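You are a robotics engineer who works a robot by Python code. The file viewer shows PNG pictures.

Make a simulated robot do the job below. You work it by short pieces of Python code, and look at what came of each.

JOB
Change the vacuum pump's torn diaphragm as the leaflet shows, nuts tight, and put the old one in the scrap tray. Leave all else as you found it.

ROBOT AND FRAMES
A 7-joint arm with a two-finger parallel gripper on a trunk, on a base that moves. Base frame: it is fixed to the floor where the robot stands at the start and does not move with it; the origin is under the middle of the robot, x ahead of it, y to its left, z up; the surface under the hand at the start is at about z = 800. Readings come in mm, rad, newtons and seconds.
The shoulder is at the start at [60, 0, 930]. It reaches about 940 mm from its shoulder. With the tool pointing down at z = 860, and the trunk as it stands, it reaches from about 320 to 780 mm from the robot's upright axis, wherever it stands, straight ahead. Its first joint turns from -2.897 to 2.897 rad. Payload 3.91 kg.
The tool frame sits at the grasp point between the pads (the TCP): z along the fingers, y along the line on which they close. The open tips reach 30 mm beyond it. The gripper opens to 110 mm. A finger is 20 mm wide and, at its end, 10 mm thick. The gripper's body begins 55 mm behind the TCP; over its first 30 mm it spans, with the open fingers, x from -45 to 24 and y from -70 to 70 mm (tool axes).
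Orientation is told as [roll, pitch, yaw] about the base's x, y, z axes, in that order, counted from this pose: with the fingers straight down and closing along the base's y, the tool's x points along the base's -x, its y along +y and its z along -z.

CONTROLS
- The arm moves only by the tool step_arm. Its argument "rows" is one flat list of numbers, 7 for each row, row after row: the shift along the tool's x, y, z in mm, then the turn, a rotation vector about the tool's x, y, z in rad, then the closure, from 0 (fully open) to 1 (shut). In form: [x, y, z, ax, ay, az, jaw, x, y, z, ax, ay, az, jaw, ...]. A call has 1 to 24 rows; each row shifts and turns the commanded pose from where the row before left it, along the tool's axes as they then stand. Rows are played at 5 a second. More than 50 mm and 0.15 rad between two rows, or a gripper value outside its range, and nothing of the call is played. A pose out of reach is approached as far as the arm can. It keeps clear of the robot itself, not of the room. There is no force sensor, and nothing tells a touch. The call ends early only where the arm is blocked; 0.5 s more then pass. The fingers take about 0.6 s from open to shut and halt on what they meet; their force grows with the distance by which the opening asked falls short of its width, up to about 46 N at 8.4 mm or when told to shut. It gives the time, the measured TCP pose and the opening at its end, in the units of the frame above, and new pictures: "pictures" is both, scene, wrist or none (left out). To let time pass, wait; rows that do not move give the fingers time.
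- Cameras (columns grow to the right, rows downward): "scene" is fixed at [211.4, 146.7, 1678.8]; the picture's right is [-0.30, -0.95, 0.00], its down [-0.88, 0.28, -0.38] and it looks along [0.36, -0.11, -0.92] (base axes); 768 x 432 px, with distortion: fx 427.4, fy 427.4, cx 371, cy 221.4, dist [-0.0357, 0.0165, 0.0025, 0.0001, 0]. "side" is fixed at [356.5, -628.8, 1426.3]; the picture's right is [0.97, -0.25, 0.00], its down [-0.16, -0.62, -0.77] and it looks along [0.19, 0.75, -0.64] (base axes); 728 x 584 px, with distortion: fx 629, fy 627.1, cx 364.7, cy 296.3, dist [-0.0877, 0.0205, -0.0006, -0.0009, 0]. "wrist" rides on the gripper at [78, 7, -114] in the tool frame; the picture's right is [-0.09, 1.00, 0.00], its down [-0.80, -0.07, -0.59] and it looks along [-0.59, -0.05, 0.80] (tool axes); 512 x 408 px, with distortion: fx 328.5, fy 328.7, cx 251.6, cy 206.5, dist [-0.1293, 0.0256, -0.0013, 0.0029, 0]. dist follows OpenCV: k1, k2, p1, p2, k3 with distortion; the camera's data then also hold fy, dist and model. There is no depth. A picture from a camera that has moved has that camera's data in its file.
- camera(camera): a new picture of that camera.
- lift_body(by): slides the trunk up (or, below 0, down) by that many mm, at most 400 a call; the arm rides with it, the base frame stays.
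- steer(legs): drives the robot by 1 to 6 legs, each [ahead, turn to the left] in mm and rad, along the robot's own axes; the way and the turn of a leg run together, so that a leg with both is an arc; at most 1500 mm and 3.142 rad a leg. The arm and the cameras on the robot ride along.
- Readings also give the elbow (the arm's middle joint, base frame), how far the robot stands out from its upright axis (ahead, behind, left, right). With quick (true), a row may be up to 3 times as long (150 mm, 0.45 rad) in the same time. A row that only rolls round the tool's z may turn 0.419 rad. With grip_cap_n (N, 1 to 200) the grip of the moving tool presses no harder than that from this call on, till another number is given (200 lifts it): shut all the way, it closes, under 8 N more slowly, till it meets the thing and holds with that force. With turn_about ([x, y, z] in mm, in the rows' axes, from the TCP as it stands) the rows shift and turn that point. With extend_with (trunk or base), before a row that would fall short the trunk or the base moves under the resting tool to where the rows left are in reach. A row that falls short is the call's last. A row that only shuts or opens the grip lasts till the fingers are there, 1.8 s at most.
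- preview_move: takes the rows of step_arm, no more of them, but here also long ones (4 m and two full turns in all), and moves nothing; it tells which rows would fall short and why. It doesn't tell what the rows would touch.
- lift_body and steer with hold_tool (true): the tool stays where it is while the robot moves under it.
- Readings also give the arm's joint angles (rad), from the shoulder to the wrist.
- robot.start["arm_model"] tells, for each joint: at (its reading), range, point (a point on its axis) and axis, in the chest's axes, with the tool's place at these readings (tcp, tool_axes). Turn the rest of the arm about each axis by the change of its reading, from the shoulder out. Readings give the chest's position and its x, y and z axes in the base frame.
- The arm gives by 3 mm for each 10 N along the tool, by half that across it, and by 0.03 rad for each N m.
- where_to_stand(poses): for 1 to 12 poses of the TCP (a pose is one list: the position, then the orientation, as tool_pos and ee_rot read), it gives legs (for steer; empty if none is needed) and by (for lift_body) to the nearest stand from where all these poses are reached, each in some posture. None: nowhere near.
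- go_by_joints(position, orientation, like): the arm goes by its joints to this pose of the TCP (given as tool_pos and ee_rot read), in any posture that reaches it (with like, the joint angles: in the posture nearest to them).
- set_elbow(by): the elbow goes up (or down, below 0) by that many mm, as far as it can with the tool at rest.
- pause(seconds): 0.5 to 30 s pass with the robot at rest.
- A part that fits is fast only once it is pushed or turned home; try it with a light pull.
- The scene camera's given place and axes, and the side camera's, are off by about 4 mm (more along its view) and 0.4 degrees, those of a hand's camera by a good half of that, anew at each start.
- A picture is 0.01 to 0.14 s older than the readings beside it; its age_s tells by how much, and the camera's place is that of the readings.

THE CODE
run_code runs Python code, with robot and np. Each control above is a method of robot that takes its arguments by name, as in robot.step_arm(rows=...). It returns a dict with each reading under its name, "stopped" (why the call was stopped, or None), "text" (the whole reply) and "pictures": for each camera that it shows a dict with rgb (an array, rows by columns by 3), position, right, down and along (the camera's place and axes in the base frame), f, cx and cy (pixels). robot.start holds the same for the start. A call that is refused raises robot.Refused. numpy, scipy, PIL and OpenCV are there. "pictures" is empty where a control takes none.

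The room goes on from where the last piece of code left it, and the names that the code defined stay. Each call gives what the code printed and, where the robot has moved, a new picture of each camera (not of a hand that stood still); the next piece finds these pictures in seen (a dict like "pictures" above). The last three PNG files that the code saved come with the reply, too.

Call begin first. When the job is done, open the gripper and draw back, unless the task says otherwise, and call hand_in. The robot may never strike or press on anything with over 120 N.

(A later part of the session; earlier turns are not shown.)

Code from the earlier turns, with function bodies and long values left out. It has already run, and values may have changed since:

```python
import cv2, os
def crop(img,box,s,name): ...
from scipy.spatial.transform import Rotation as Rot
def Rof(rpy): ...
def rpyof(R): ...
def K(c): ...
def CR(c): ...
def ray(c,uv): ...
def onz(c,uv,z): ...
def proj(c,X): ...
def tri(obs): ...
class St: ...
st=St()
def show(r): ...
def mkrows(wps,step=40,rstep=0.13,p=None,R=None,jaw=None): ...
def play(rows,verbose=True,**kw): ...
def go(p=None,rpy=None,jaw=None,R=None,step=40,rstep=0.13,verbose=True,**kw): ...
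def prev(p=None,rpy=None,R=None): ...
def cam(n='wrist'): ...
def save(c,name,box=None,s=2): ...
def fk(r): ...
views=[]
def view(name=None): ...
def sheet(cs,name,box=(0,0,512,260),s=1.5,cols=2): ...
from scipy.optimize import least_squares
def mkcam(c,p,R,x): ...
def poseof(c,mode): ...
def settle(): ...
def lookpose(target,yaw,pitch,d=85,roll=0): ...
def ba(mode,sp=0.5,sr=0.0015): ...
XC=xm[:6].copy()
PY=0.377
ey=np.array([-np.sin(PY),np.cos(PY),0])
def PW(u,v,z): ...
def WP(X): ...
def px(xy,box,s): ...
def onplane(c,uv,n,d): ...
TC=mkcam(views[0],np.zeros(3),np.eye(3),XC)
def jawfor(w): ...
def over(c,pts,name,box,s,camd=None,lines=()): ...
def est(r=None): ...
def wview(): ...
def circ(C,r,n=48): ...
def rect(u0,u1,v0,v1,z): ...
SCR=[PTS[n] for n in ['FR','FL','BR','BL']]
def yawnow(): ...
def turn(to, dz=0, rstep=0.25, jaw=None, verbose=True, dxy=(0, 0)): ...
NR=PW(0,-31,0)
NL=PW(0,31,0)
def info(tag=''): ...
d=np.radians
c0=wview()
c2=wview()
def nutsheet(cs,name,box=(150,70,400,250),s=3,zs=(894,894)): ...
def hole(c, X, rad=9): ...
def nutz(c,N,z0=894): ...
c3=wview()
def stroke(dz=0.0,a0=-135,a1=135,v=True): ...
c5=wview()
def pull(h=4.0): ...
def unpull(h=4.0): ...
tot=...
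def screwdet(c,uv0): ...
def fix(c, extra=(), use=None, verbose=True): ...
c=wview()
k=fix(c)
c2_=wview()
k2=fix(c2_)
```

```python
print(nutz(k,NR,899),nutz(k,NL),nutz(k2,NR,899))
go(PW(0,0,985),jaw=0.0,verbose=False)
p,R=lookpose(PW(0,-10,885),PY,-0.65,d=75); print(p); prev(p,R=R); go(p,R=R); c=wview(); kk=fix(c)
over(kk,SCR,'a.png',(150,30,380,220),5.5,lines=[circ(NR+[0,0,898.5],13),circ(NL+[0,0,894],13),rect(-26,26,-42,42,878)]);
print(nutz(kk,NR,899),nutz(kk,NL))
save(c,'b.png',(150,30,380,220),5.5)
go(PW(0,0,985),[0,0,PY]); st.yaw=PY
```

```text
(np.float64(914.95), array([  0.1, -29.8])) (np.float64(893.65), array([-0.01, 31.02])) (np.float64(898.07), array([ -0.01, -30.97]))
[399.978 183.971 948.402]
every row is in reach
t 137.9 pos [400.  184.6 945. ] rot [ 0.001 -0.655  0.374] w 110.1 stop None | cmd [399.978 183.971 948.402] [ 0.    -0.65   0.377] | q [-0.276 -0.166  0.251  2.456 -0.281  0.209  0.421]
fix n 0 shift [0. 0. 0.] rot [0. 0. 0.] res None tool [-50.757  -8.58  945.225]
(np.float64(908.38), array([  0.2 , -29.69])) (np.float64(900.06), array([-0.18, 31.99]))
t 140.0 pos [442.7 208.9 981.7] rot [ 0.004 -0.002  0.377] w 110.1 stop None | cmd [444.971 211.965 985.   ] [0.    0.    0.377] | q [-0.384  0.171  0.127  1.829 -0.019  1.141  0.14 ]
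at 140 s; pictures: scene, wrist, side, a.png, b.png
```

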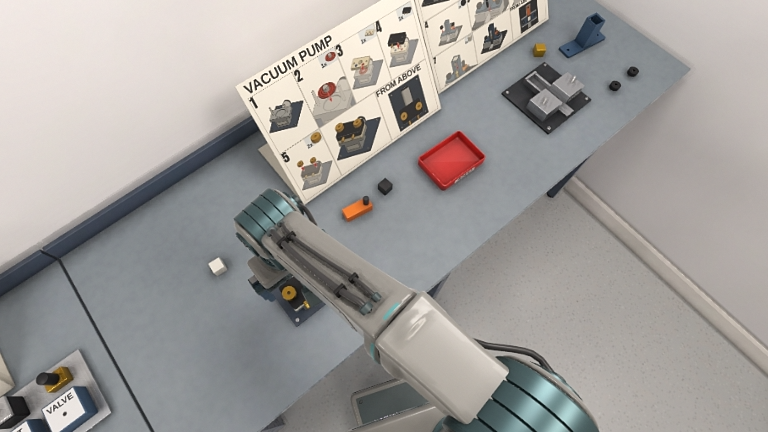

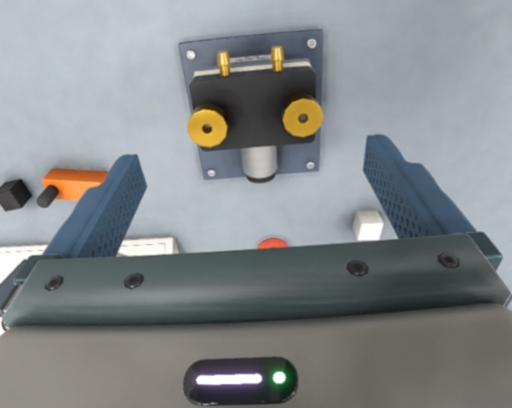

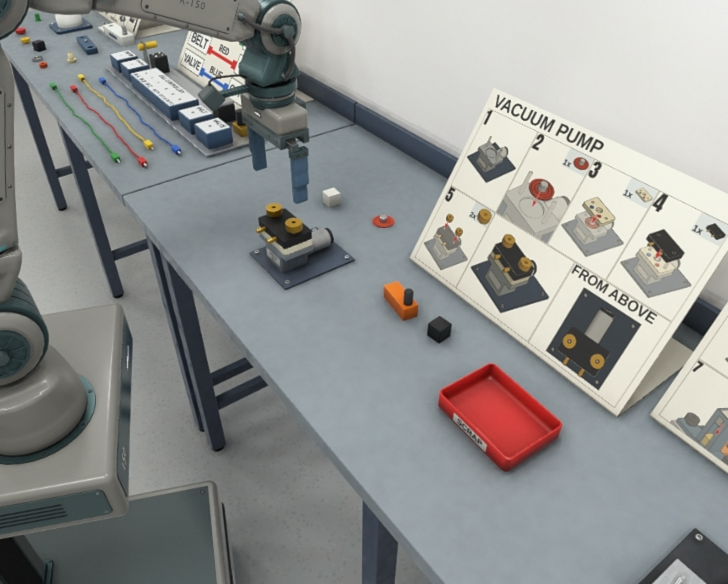

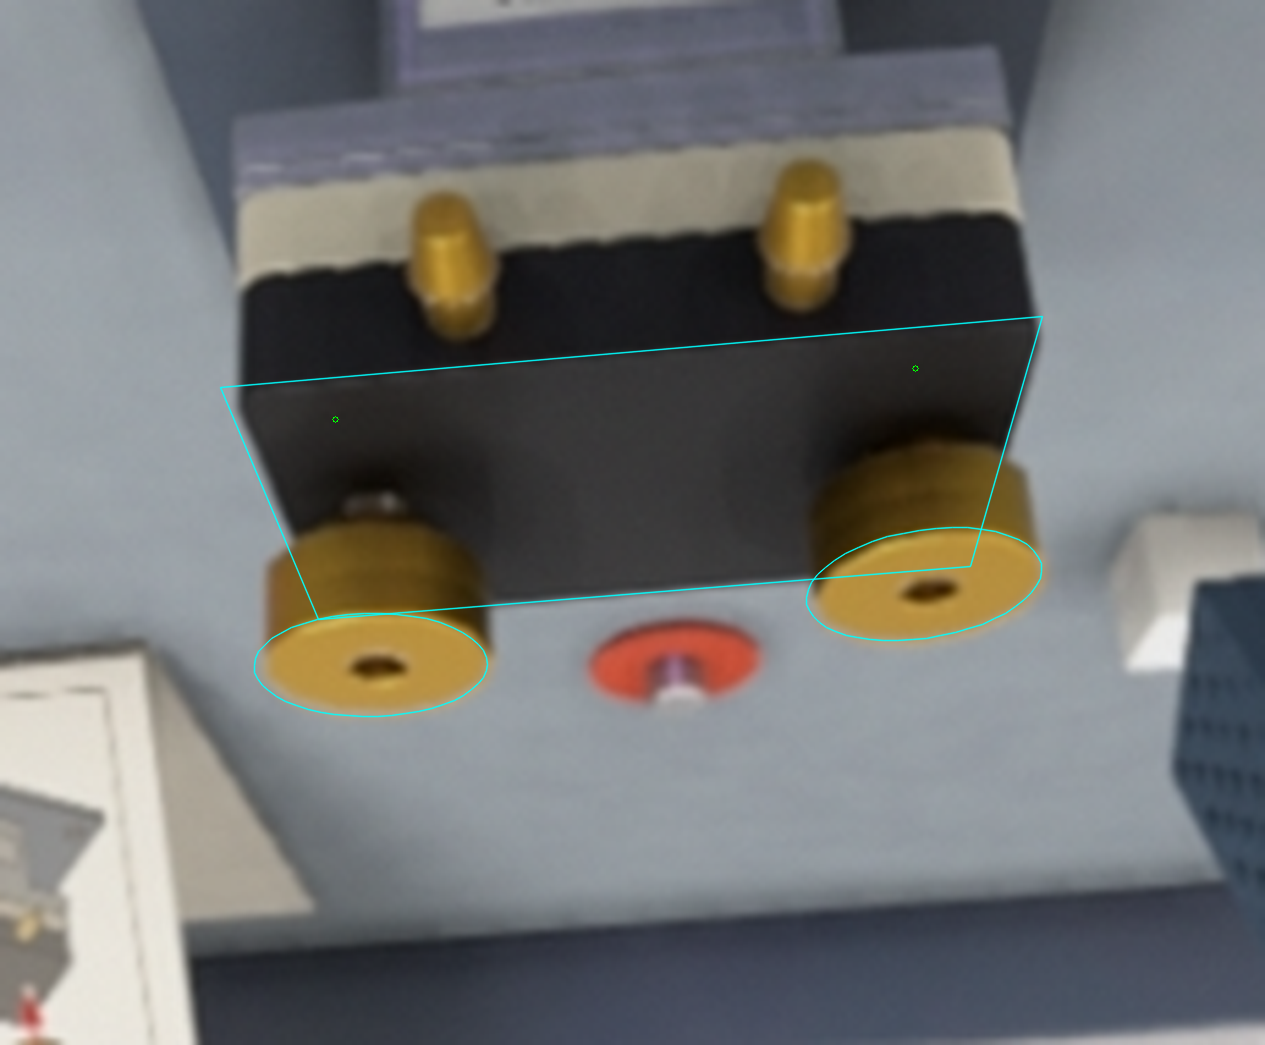

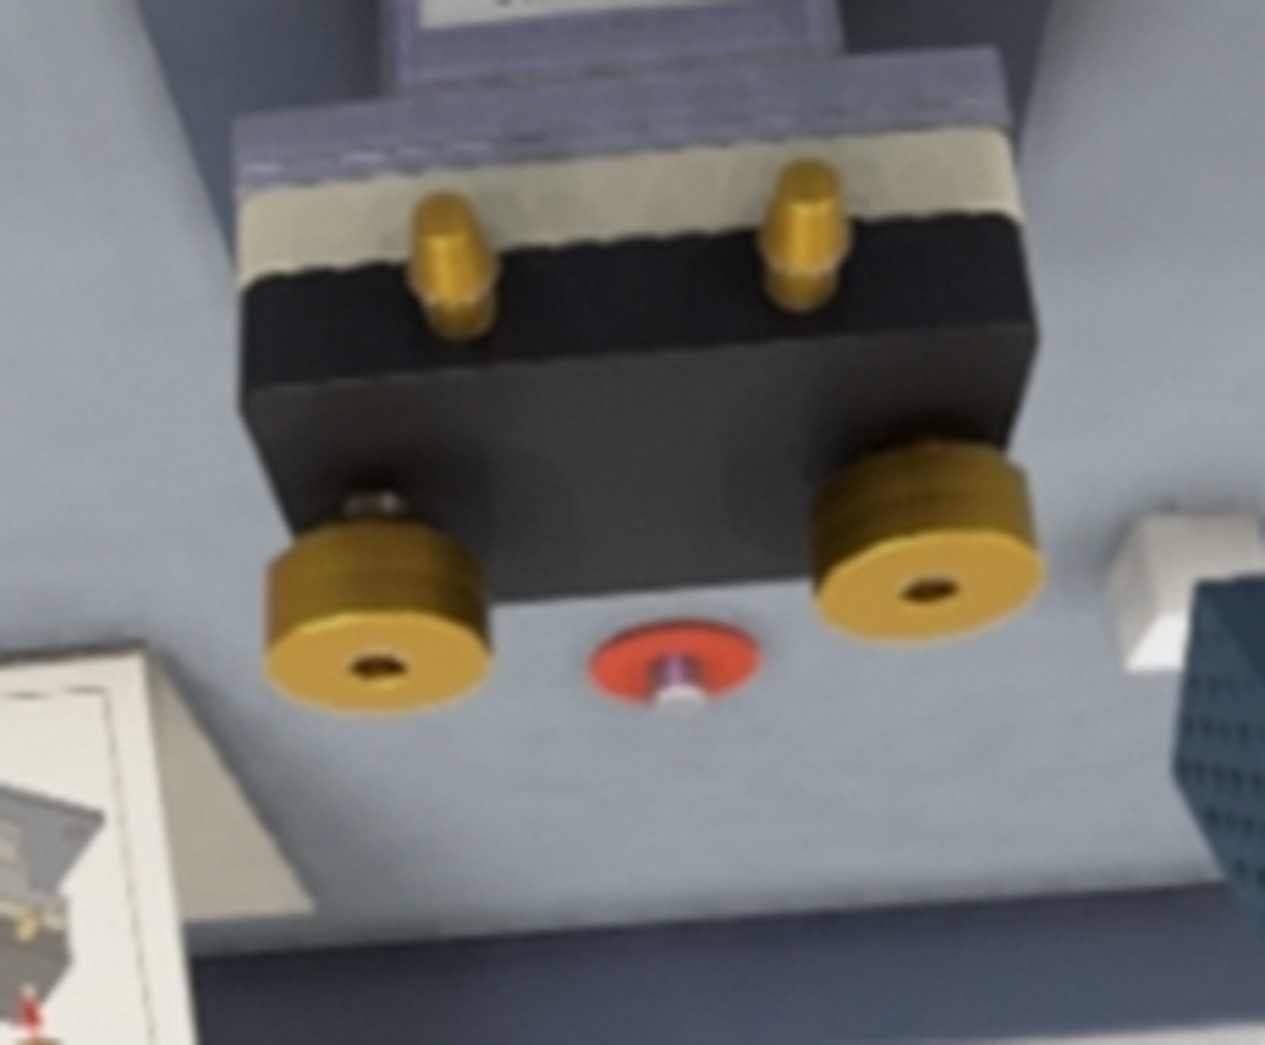

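```python
OFF=np.zeros(3)
def servo(target,n=3,tol=0.5,use=None,step=10):
    target=np.array(target,float)
    for i in range(n):
        c=wview(); k=fix(c,use=use,verbose=False); e=target-k['tp']; st.p=k['tp'].copy()
        print('  servo err',WP(target)-WP(k['tp']))
        if np.abs(e).max()<tol or i==n-1: break
        go(target,step=step,verbose=False)
    return k
def intool(c,uv,z):
    return onplane(TC,uv,np.array([0,0,1.]),z)
go(NR+[0,0,955],jaw=jawfor(42),verbose=False); turn(PY+d(-105),verbose=False)
go(NR+[0,0,938],step=10,verbose=False); k=servo(NR+[0,0,936])
go(NR+[0,0,914],step=8,verbose=False); k=servo(NR+[0,0,914])
print(nutz(k,NR,898.3))
sheet([k],'a.png',box=(190,115,320,215),s=8,cols=1)
```

```text
servo err [-0.516  0.879  0.359]
  servo err [ 0.643 -0.283  0.184]
  servo err [ 0.664 -0.239  0.184]
  servo err [ 1.72   0.036 -0.228]
  servo err [-0.656 -0.088  1.104]
  servo err [-0.56  -0.403 -0.383]
(np.float64(898.45), array([ -0.05, -30.98]))
at 150 s; pictures: scene, wrist, side, a.png
```

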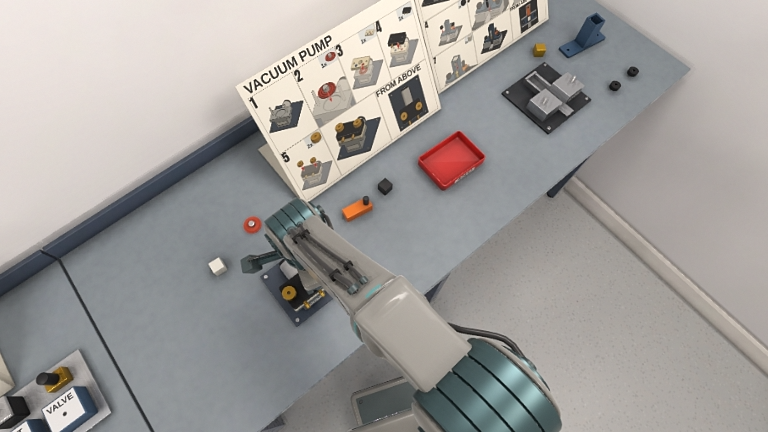

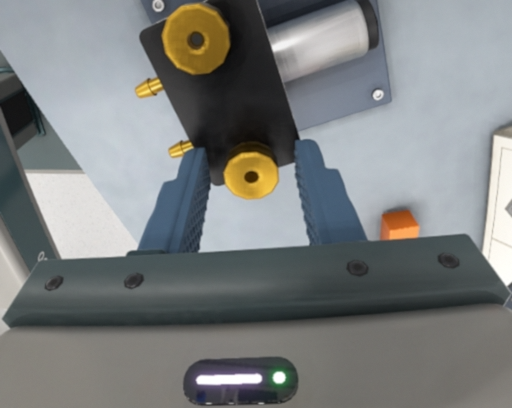

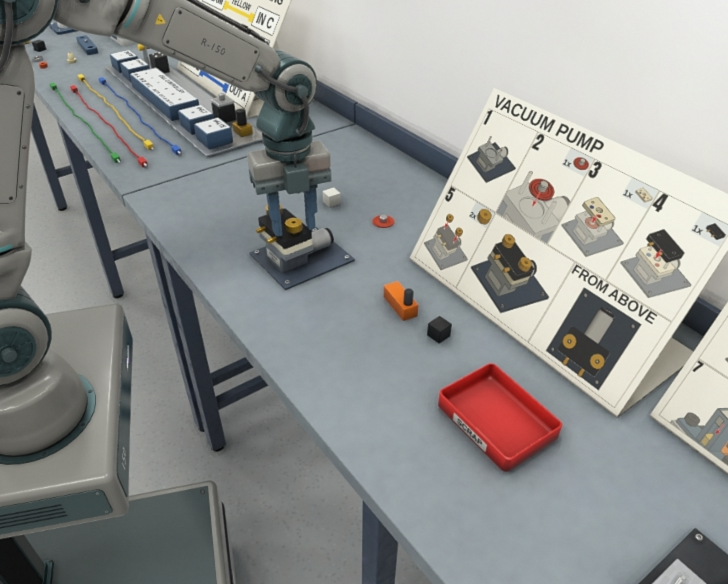

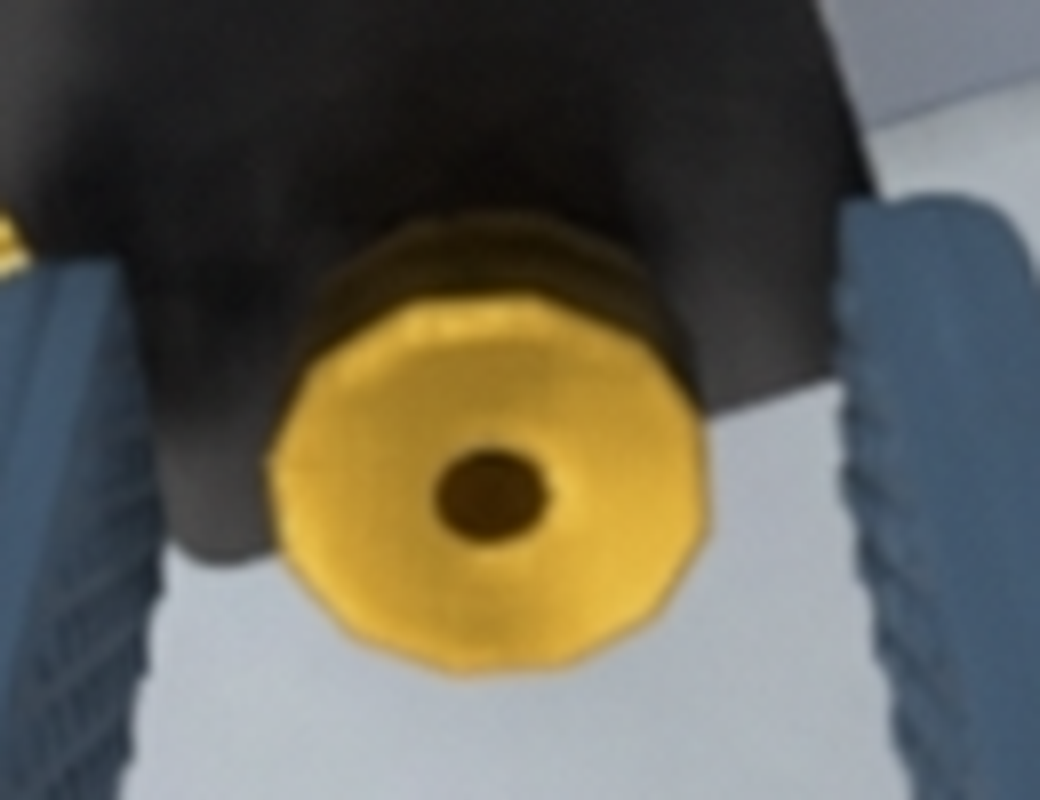

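```python
go(jaw=1.0,verbose=False); settle(); info('shut')
turn(st.yaw+d(60),dz=0.3,verbose=False); c=wview(); info('turned')
seq=[c]
for i in range(10):
    turn(st.yaw+d(12),dz=2,rstep=0.1,verbose=False); c=wview(); info('up'); seq.append(c)
    uv=hole(TC|{'rgb':c['rgb']},np.array([0,0,15.5])); print('    hole px',uv)
    if st.p[2]-c['tp'][2]>3.5: break
sheet(seq[::2]+[seq[-1]],'a.png',box=(190,115,320,215),s=4,cols=3)
```

```text
shut t 151.1 est [  1.053 -30.093 914.249] cmd [  0.56  -30.597 914.383] rp [-0.001  0.   ] yawerr 0.0008 w 24.1 
turned t 153.1 est [  1.816 -29.958 915.222] cmd [  0.56  -30.597 914.683] rp [-0.002  0.   ] yawerr -0.0016 w 24.4 
up t 154.6 est [  1.627 -29.602 918.193] cmd [  0.56  -30.597 916.683] rp [-0.002 -0.001] yawerr -0.0004 w 24.3 
    hole px [250.879 172.796]
up t 156.0 est [  1.82  -28.624 919.477] cmd [  0.56  -30.597 918.683] rp [-0.004 -0.003] yawerr -0.0000 w 24.3 
    hole px [250.888 172.871]
up t 157.4 est [  0.669 -29.595 920.491] cmd [  0.56  -30.597 920.683] rp [-0.002  0.004] yawerr -0.0004 w 24.3 
    hole px [250.842 172.809]
up t 158.9 est [  0.325 -30.248 923.143] cmd [  0.56  -30.597 922.683] rp [0.002 0.001] yawerr 0.0013 w 24.3 
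    hole px [250.836 172.815]
up t 160.4 est [  1.324 -29.326 926.114] cmd [  0.56  -30.597 924.683] rp [0.001 0.001] yawerr 0.0032 w 24.3 
    hole px [250.911 172.796]
up t 161.7 est [  1.668 -30.487 928.569] cmd [  0.56  -30.597 926.683] rp [-0.     0.002] yawerr -0.0038 w 24.3 
    hole px [250.942 172.833]
up t 163.2 est [  1.809 -29.755 931.38 ] cmd [  0.56  -30.597 928.683] rp [0.001 0.002] yawerr 0.0025 w 24.3 
    hole px [251.078 172.851]
up t 164.8 est [  0.771 -30.025 932.328] cmd [  0.56  -30.597 930.683] rp [0.001 0.002] yawerr -0.0054 w 24.3 
    hole px [251.184 172.873]
up t 166.1 est [  1.333 -30.59  934.489] cmd [  0.56  -30.597 932.683] rp [0.001 0.002] yawerr -0.0057 w 24.3 
    hole px [251.207 172.832]
up t 167.6 est [  1.305 -30.552 936.865] cmd [  0.56  -30.597 934.683] rp [0.001 0.003] yawerr -0.0059 w 24.3 
    hole px [251.152 172.834]
at 168 s; pictures: scene, wrist, side, a.png
```

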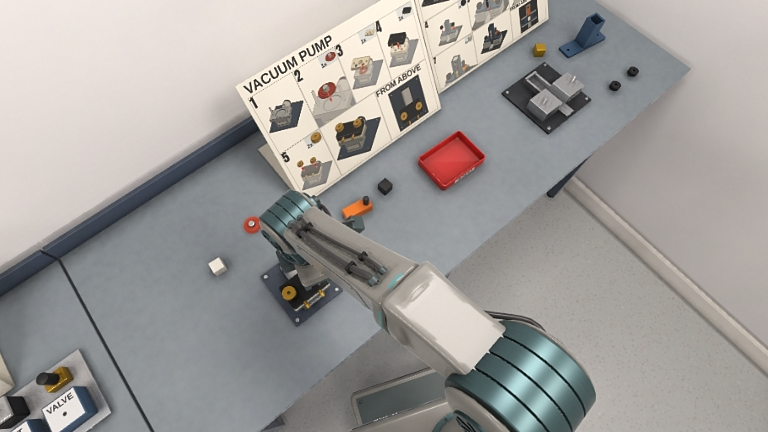

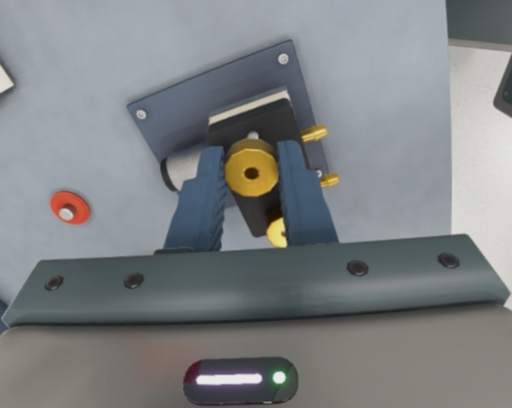

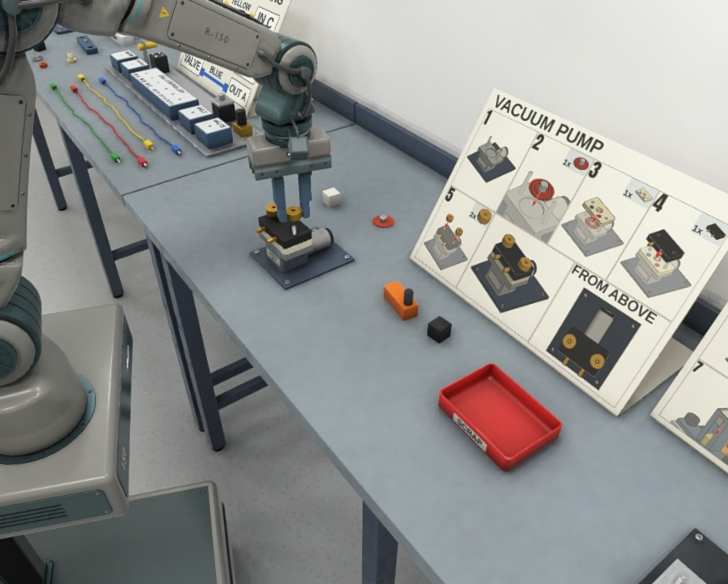

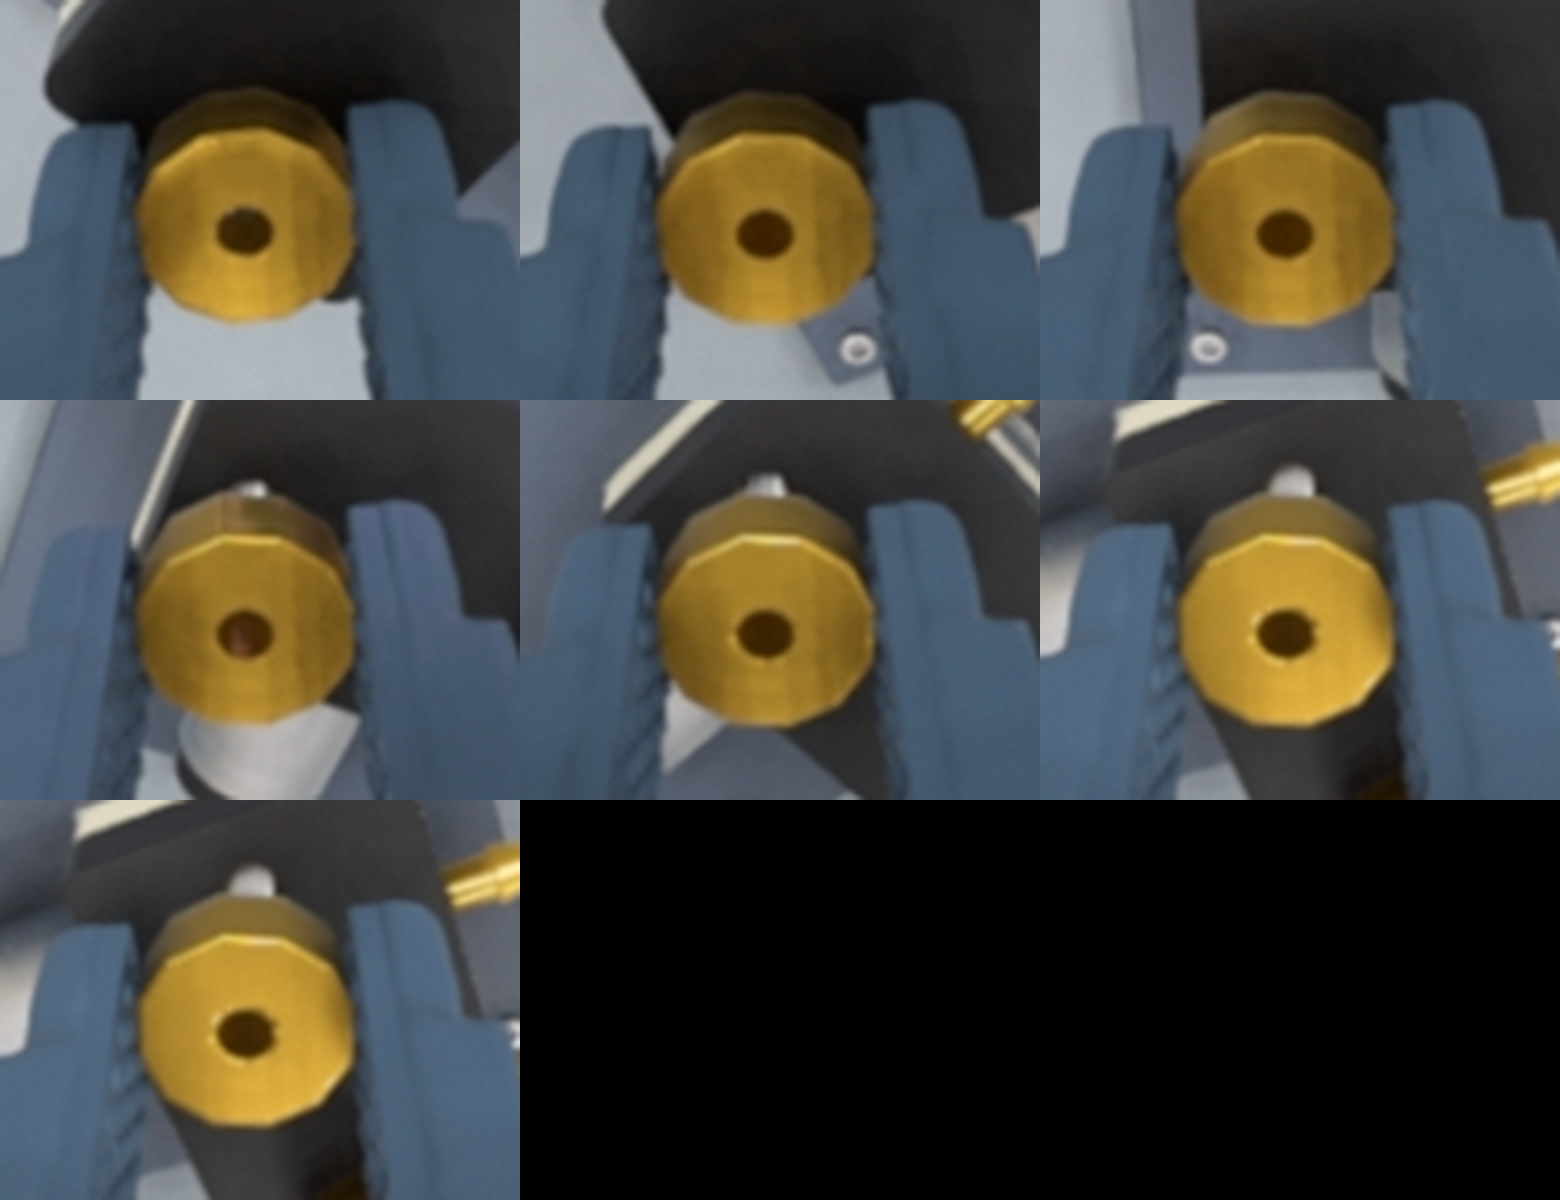

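```python
def nutpx(c): return hole(TC|{'rgb':c['rgb']},np.array([0,0,15.5]))
go(st.p+[0,0,8],step=4,verbose=False); c=wview(); info('up'); print(nutpx(c))
go(st.p-ey*8,step=4,verbose=False); c=wview(); info('side'); print(nutpx(c))
turn(PY,verbose=False); c=wview(); info('turned'); print(nutpx(c)); ka=fix(c)
go(PW(-50,-120,945),step=20,verbose=False); c=wview(); info('over'); print(nutpx(c)); kb=fix(c)
go(PW(-50,-120,880),step=20,verbose=False); c=wview(); info('low'); print(nutpx(c)); kc=fix(c)
sheet([ka,kb,kc],'a.png')
```

```text
up t 168.9 est [  1.276 -29.306 944.786] cmd [  0.56  -30.597 942.683] rp [0.002 0.003] yawerr -0.0057 w 24.3 
[251.141 172.832]
side t 170.1 est [  1.22  -37.749 943.729] cmd [  0.56  -38.597 942.683] rp [0.002 0.003] yawerr -0.0055 w 24.3 
[251.146 172.829]
turned t 172.3 est [  2.131 -37.423 944.172] cmd [  0.56  -38.597 942.683] rp [-0.     0.004] yawerr 0.0040 w 24.3 
[250.893 172.787]
fix n 3 shift [-0.264 -1.431 -0.221] rot [ 0.001 -0.481 -0.937] res 0.26757428863575683 tool [  1.358 -38.656 943.951]
over t 174.2 est [ -47.935 -119.403  945.742] cmd [ -50. -120.  945.] rp [-0.     0.004] yawerr 0.0023 w 24.3 
[250.87  172.795]
fix n 2 shift [-0.266 -0.381 -0.585] rot [-0.989 -0.229  0.415] res 0.209336343955556 tool [ -48.322 -119.659  945.157]
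low t 175.8 est [ -50.489 -119.228  881.352] cmd [ -50. -120.  880.] rp [-0.     0.004] yawerr 0.0023 w 24.3 
[250.87 172.82]
fix n 1 shift [-0.235 -0.413 -0.074] rot [-0.08   0.024  0.031] res 0.012456170295024549 tool [ -50.86  -119.525  881.278]
at 176 s; pictures: scene, wrist, side, a.png
```

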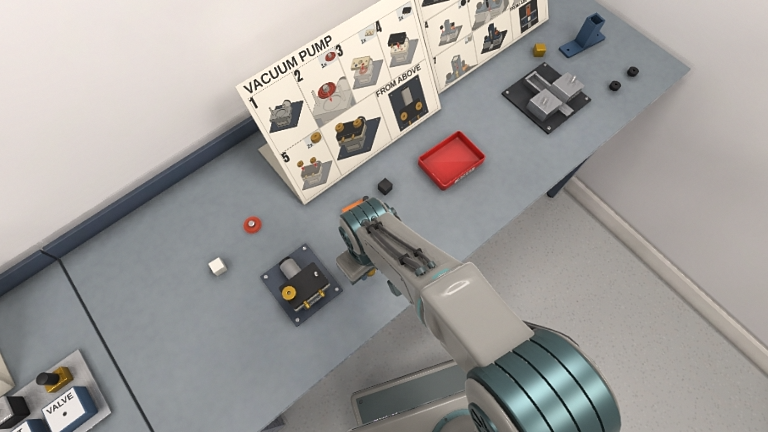

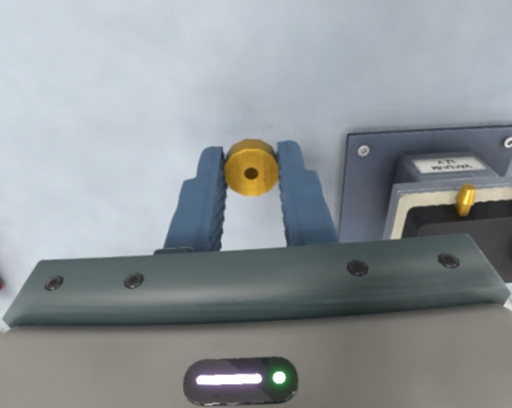

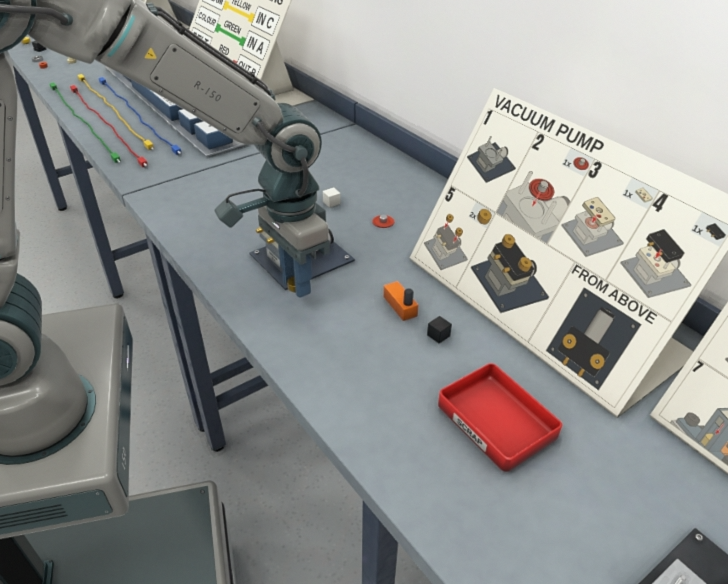

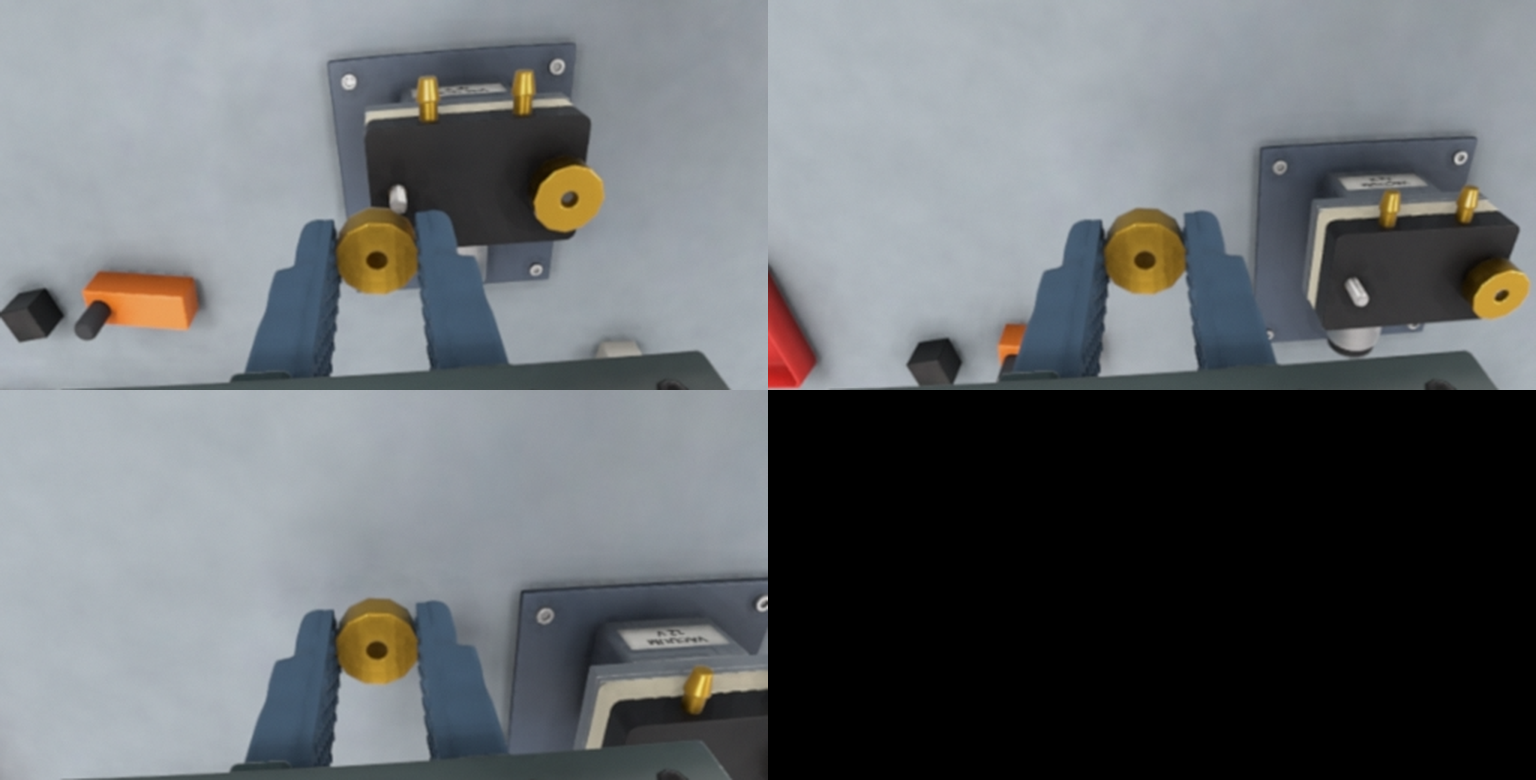

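```python
go(PW(-50,-125,846),step=10,verbose=False); c=wview(); k=fix(c); st.p=k['tp'].copy(); info()
def descend(zmin,dz=1.5,lag=2.2,scr=True):
    z0=None; out=[]
    while st.p[2]-dz>=zmin:
        go(st.p-[0,0,dz],step=2,verbose=False); c=wview(); k=fix(c,verbose=False) if scr else c; out.append(k)
        print('cmd %.1f est %.1f fix'%(st.p[2],c['tp'][2]),WP(k['tp']),'rp',rpyof(c['tR'])[:2],'w',c['r']['width'])
        if k['tp'][2]-st.p[2]>lag and len(out)>1 and out[-2]['tp'][2]-k['tp'][2]<0.6*dz: break
    return out
o=descend(826)
print([nutpx(x) for x in o[-3:]])
```

```text
fix n 1 shift [-0.216 -0.544 -0.11 ] rot [-0.087  0.007  0.034] res 0.013281248185194272 tool [ -49.873 -124.833  848.704]
 t 177.5 est [ -49.472 -124.406  848.814] cmd [ -49.873 -124.833  848.704] rp [0.    0.004] yawerr 0.0025 w 24.3 
cmd 847.2 est 846.6 fix [ -48.684 -125.088  846.643] rp [0.    0.004] w 24.3
cmd 845.7 est 845.1 fix [ -48.737 -125.101  845.009] rp [-0.     0.004] w 24.3
cmd 844.2 est 843.9 fix [ -48.939 -125.348  843.793] rp [-0.     0.004] w 24.3
cmd 842.7 est 841.6 fix [ -48.286 -124.855  841.675] rp [-0.     0.004] w 24.3
cmd 841.2 est 840.7 fix [ -48.747 -124.619  840.687] rp [-0.     0.004] w 24.3
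cmd 839.7 est 838.8 fix [ -48.901 -124.873  838.688] rp [-0.     0.003] w 24.3
cmd 838.2 est 837.2 fix [ -49.187 -125.452  837.097] rp [0.    0.004] w 24.3
cmd 836.7 est 836.2 fix [ -49.317 -125.495  835.984] rp [-0.     0.003] w 24.3
cmd 835.2 est 834.0 fix [ -48.87  -124.991  833.949] rp [0.    0.004] w 24.3
cmd 833.7 est 833.4 fix [ -49.067 -125.19   833.237] rp [0.    0.003] w 24.3
cmd 832.2 est 833.5 fix [ -49.197 -125.22   833.318] rp [-0.001  0.002] w 24.3
cmd 830.7 est 833.5 fix [ -49.242 -125.24   833.325] rp [-0.001  0.001] w 24.3
[array([250.883, 172.827]), array([250.867, 172.816]), array([250.873, 172.805])]
at 190 s; pictures: scene, wrist, side
```

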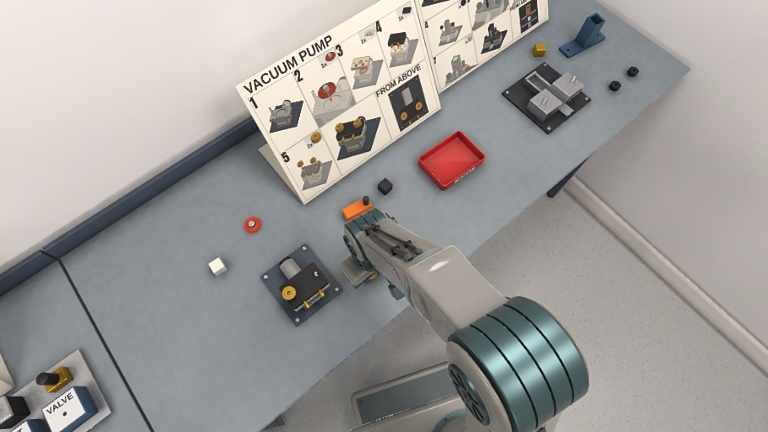

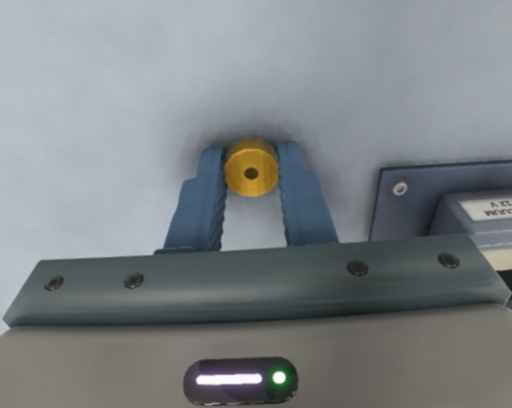

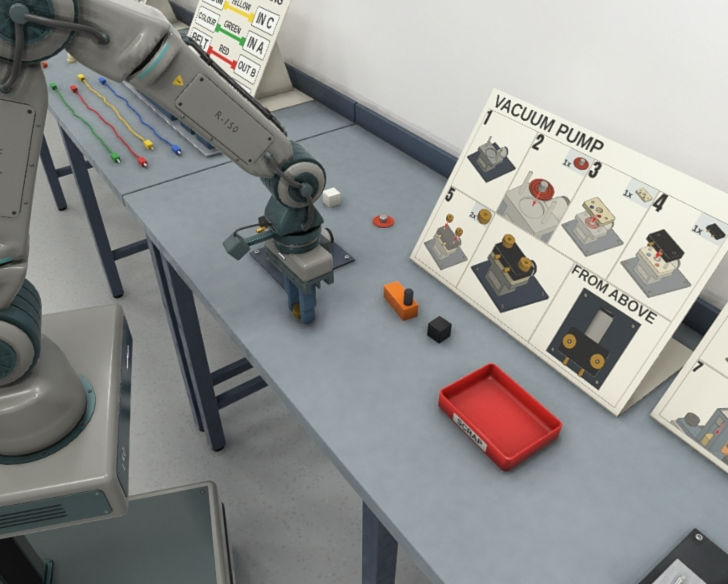

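```python
go(st.p+[0,0,2.8],step=3,verbose=False); settle(); info('eased')
go(jaw=jawfor(42),verbose=False); c=wview(); k=fix(c); info('open'); print(nutpx(c))
NUT1=k['tp'].copy(); NUT1_tool=intool(c,nutpx(c),16); print(NUT1_tool)
go(st.p+[0,0,30],step=10,verbose=False); c1_=wview(); k1=fix(c1_)
go(st.p*[1,1,0]+[0,0,960],verbose=False); c2_=wview(); k2=fix(c2_)
X,e=tri([(kk_,hole(kk_,NUT1-[0,0,16],rad=9 if kk_ is not k2 else 6)) for kk_ in (k,k1,k2)]); print('nut1',WP(X),e)
go(NL+[0,0,960],verbose=False); turn(PY+d(-135),verbose=False)
go(NL+[0,0,934],step=10,verbose=False); k=servo(NL+[0,0,932],n=2)
go(NL+[0,0,911.5],step=8,verbose=False); k=servo(NL+[0,0,910.5],n=2)
print(nutz(k,NL))
sheet([k],'a.png',box=(190,115,320,215),s=8,cols=1)
```

```text
eased t 190.5 est [ -49.166 -124.327  833.265] cmd [ -49.873 -124.833  833.504] rp [-0.001  0.001] yawerr 0.0018 w 24.3 
fix n 1 shift [-0.133 -0.086 -0.031] rot [-0.018  0.003  0.017] res 0.004392346198301311 tool [ -49.682 -125.402  831.714]
open t 191.6 est [ -49.527 -125.371  831.745] cmd [ -49.873 -124.833  833.504] rp [-0.001  0.001] yawerr 0.0019 w 41.5 
[252.365 174.953]
[ 0.019  0.412 16.   ]
fix n 1 shift [-0.073 -0.201 -0.037] rot [-0.035  0.004  0.012] res 0.004856988972306908 tool [ -50.094 -125.441  863.163]
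fix n 3 shift [-0.151 -0.29  -0.318] rot [-0.417 -0.663  0.248] res 0.3084838490565289 tool [ -49.362 -125.622  959.905]
nut1 [ -50.455 -125.117  816.958] [0.16, 0.02, 0.15]
  servo err [-1.029  1.221  0.02 ]
  servo err [-0.284  0.19  -0.892]
  servo err [ 0.685  0.096 -1.655]
  servo err [ 0.046 -0.878  0.449]
(np.float64(891.8), array([-0.95, 32.15]))
at 204 s; pictures: scene, wrist, side, a.png
```

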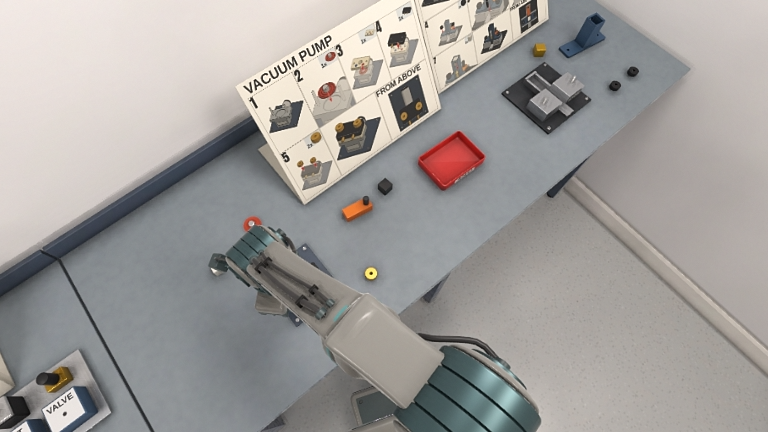

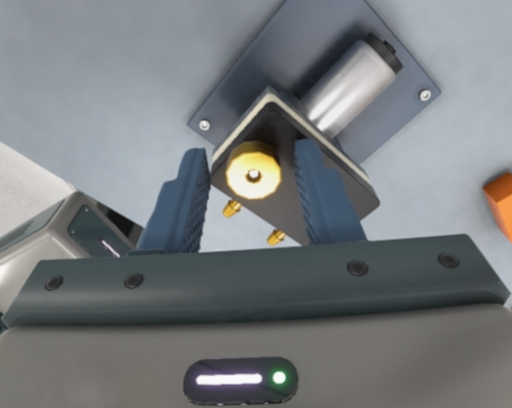

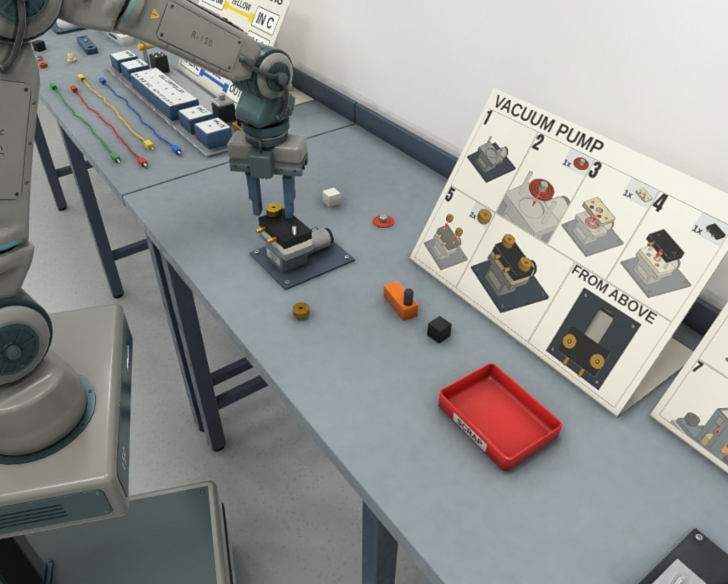

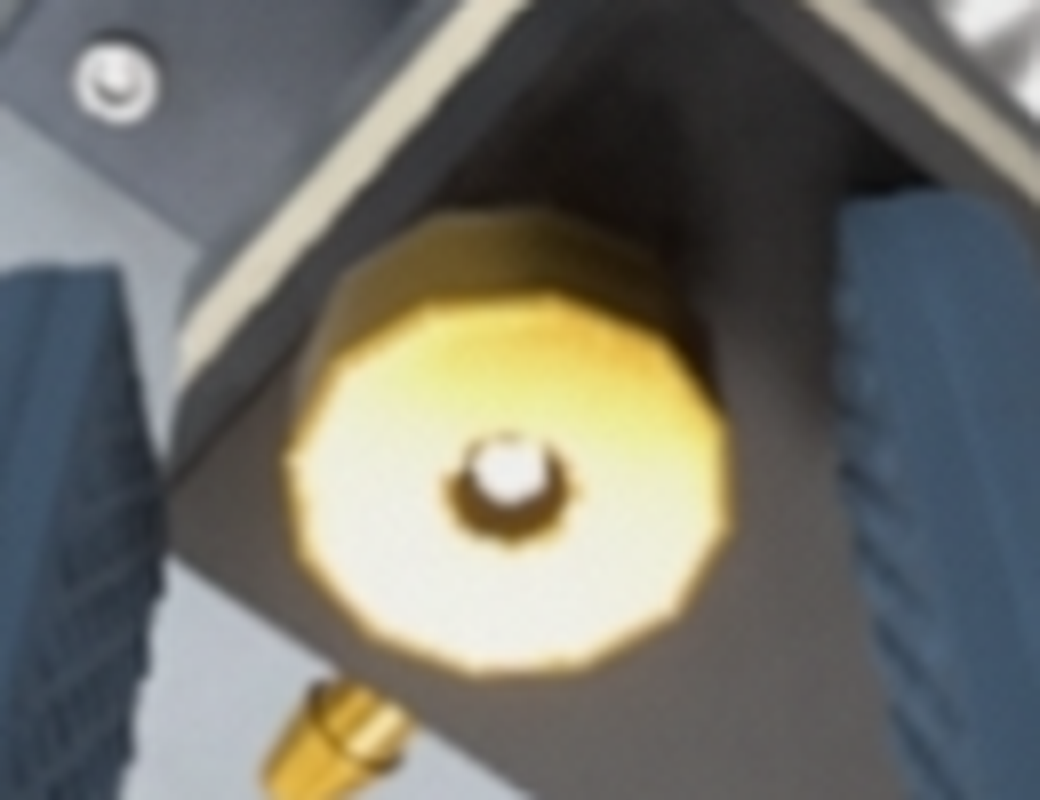

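```python
def recenter(target,verbose=True):
    c=wview(); k=fix(c,verbose=False); st.p=k['tp'].copy(); e=np.array(target)-st.p
    if verbose: print('   recenter',WP(target)-WP(st.p))
    if np.abs(e).max()>0.7: go(target,step=5,verbose=False)
    return k
tot=0
for i in range(6):
    if i:
        go(jaw=jawfor(42),verbose=False); turn(PY+d(-135),rstep=0.4,verbose=False); k=recenter(NL+[0,0,910.3+tot/360])
    go(jaw=1.0,verbose=False); settle()
    turn(PY+d(135),dz=0.75,rstep=0.12 if i==0 else 0.25,verbose=False); settle(); tot+=270; info('end %d'%tot)
g=pull(3); print('rise',g); info()
sheet([wview()],'a.png',box=(190,115,320,215),s=6,cols=1)
```

```text
end 270 t 214.0 est [  0.999  31.186 910.485] cmd [ -0.046  31.878 910.801] rp [ 0.001 -0.002] yawerr 0.0031 w 24.3 
   recenter [-0.695 -1.156  2.251]
end 540 t 224.9 est [  0.882  31.562 913.956] cmd [ -0.   31.  911.8] rp [-0.003 -0.002] yawerr 0.0016 w 24.2 
   recenter [0.72  0.761 0.139]
end 810 t 235.0 est [  1.123  31.717 913.015] cmd [ -0.    31.   912.55] rp [-0.002  0.001] yawerr 0.0057 w 24.1 
   recenter [-0.188 -0.988  0.261]
end 1080 t 245.8 est [  0.96   32.013 913.4  ] cmd [ -0.   31.  913.3] rp [-0.002 -0.003] yawerr 0.0047 w 24.0 
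   recenter [0.5   0.582 0.445]
end 1350 t 256.0 est [  1.778  30.972 914.583] cmd [ -0.    31.   914.05] rp [0.001 0.001] yawerr 0.0025 w 24.1 
   recenter [-0.339 -0.372  0.582]
end 1620 t 265.7 est [  0.789  31.82  913.583] cmd [  0.339  31.372 914.218] rp [-0.003  0.005] yawerr 0.0017 w 24.1 
rise 1.5459009829689876
 t 266.8 est [  0.895  32.243 915.129] cmd [  0.339  31.372 917.218] rp [-0.002  0.004] yawerr -0.0027 w 24.1
at 267 s; pictures: scene, wrist, side, a.png
```

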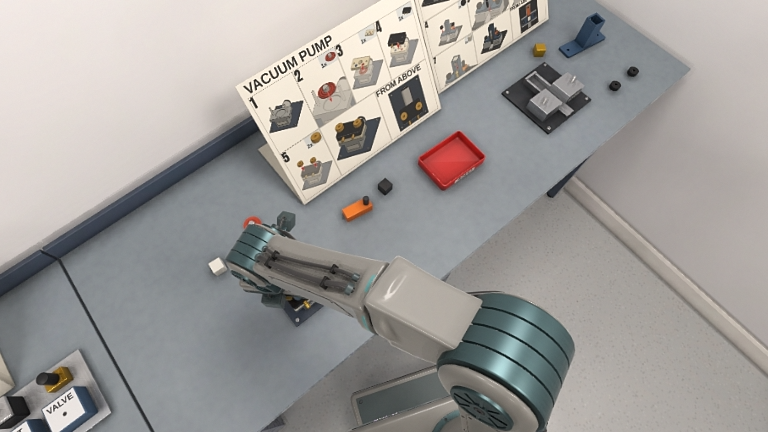

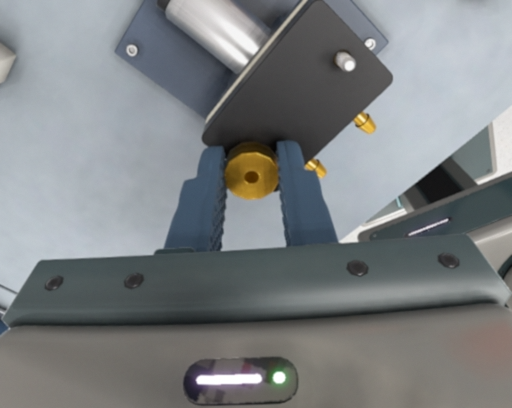

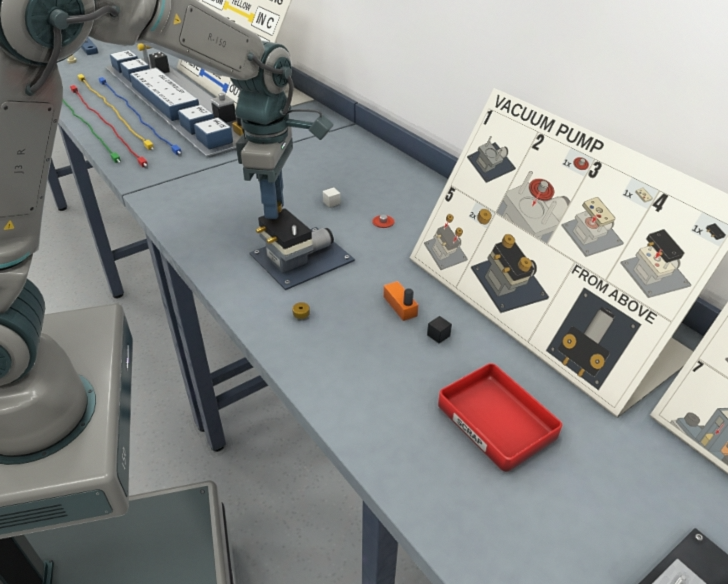

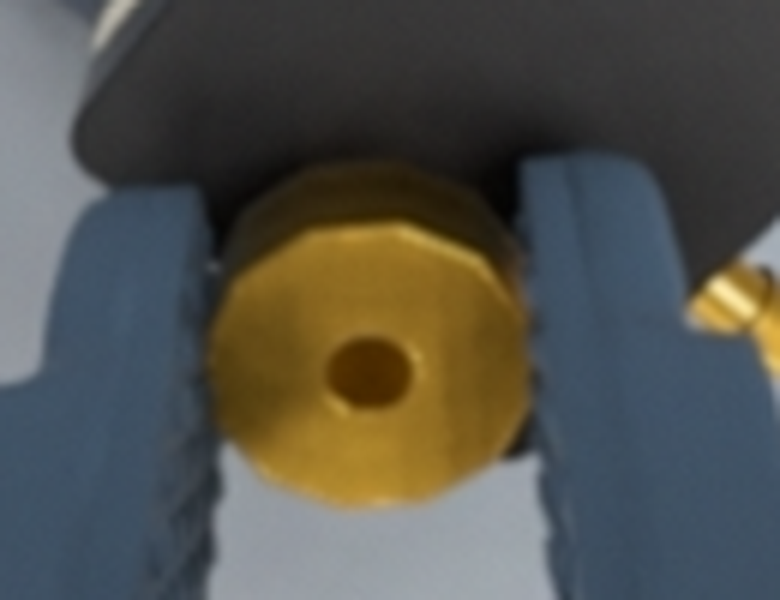

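```python
unpull(3); go(jaw=jawfor(42),verbose=False); turn(PY+d(-135),rstep=0.4,verbose=False); recenter(NL+[0,0,914.3]); k=recenter(NL+[0,0,914.3]); print(nutz(k,NL,898))
go(jaw=1.0,verbose=False); settle(); info('shut')
turn(st.yaw+d(90),dz=0.3,verbose=False); c=wview(); info('turned')
seq=[c]
for i in range(11):
    turn(st.yaw+d(12),dz=2,rstep=0.1,verbose=False); c=wview(); info('up'); seq.append(c); print('    hole px',nutpx(c))
    if st.p[2]-c['tp'][2]>3.5: break
sheet(seq[::2]+[seq[-1]],'a.png',box=(190,115,320,215),s=4,cols=3)
```

```text
recenter [-1.089 -0.266  1.205]
   recenter [ 0.339 -0.096 -0.171]
(np.float64(909.03), array([-1.19, 32.48]))
shut t 274.8 est [  0.437  31.83  914.993] cmd [ -0.339  31.096 914.471] rp [-0.002 -0.003] yawerr -0.0034 w 24.2 
turned t 277.1 est [  0.475  31.87  915.53 ] cmd [ -0.339  31.096 914.771] rp [ 0.006 -0.007] yawerr 0.0052 w 24.2 
up t 278.6 est [  0.078  31.433 916.054] cmd [ -0.339  31.096 916.771] rp [ 0.007 -0.008] yawerr 0.0038 w 24.2 
    hole px [250.959 174.174]
up t 280.0 est [  0.266  30.645 918.56 ] cmd [ -0.339  31.096 918.771] rp [ 0.006 -0.005] yawerr 0.0016 w 24.2 
    hole px [250.908 174.244]
up t 281.4 est [  0.032  31.54  919.918] cmd [ -0.339  31.096 920.771] rp [ 0.001 -0.002] yawerr 0.0023 w 24.2 
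    hole px [250.911 174.224]
up t 282.9 est [  0.375  31.694 922.052] cmd [ -0.339  31.096 922.771] rp [-0.004 -0.001] yawerr 0.0047 w 24.2 
    hole px [250.965 174.119]
up t 284.4 est [ -0.753  32.71  926.401] cmd [ -0.339  31.096 924.771] rp [-0.     0.001] yawerr -0.0019 w 24.2 
    hole px [250.955 174.131]
up t 285.9 est [ -0.209  32.768 926.026] cmd [ -0.339  31.096 926.771] rp [0.    0.001] yawerr -0.0035 w 24.2 
    hole px [251.067 174.074]
up t 287.4 est [ -0.706  32.086 929.231] cmd [ -0.339  31.096 928.771] rp [0.001 0.002] yawerr -0.0014 w 24.2 
    hole px [251.164 174.193]
up t 288.9 est [ -0.242  31.895 932.027] cmd [ -0.339  31.096 930.771] rp [0.001 0.002] yawerr -0.0012 w 24.2 
    hole px [251.112 174.285]
up t 290.2 est [ -0.049  31.451 934.344] cmd [ -0.339  31.096 932.771] rp [0.001 0.003] yawerr -0.0060 w 24.2 
    hole px [250.926 174.311]
up t 291.8 est [  0.326  32.171 935.385] cmd [ -0.339  31.096 934.771] rp [0.002 0.004] yawerr 0.0004 w 24.2 
    hole px [251.003 174.396]
up t 293.3 est [ -0.834  32.794 937.227] cmd [ -0.339  31.096 936.771] rp [0.002 0.003] yawerr -0.0009 w 24.2 
    hole px [251.211 174.511]
at 293 s; pictures: scene, wrist, side, a.png
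```

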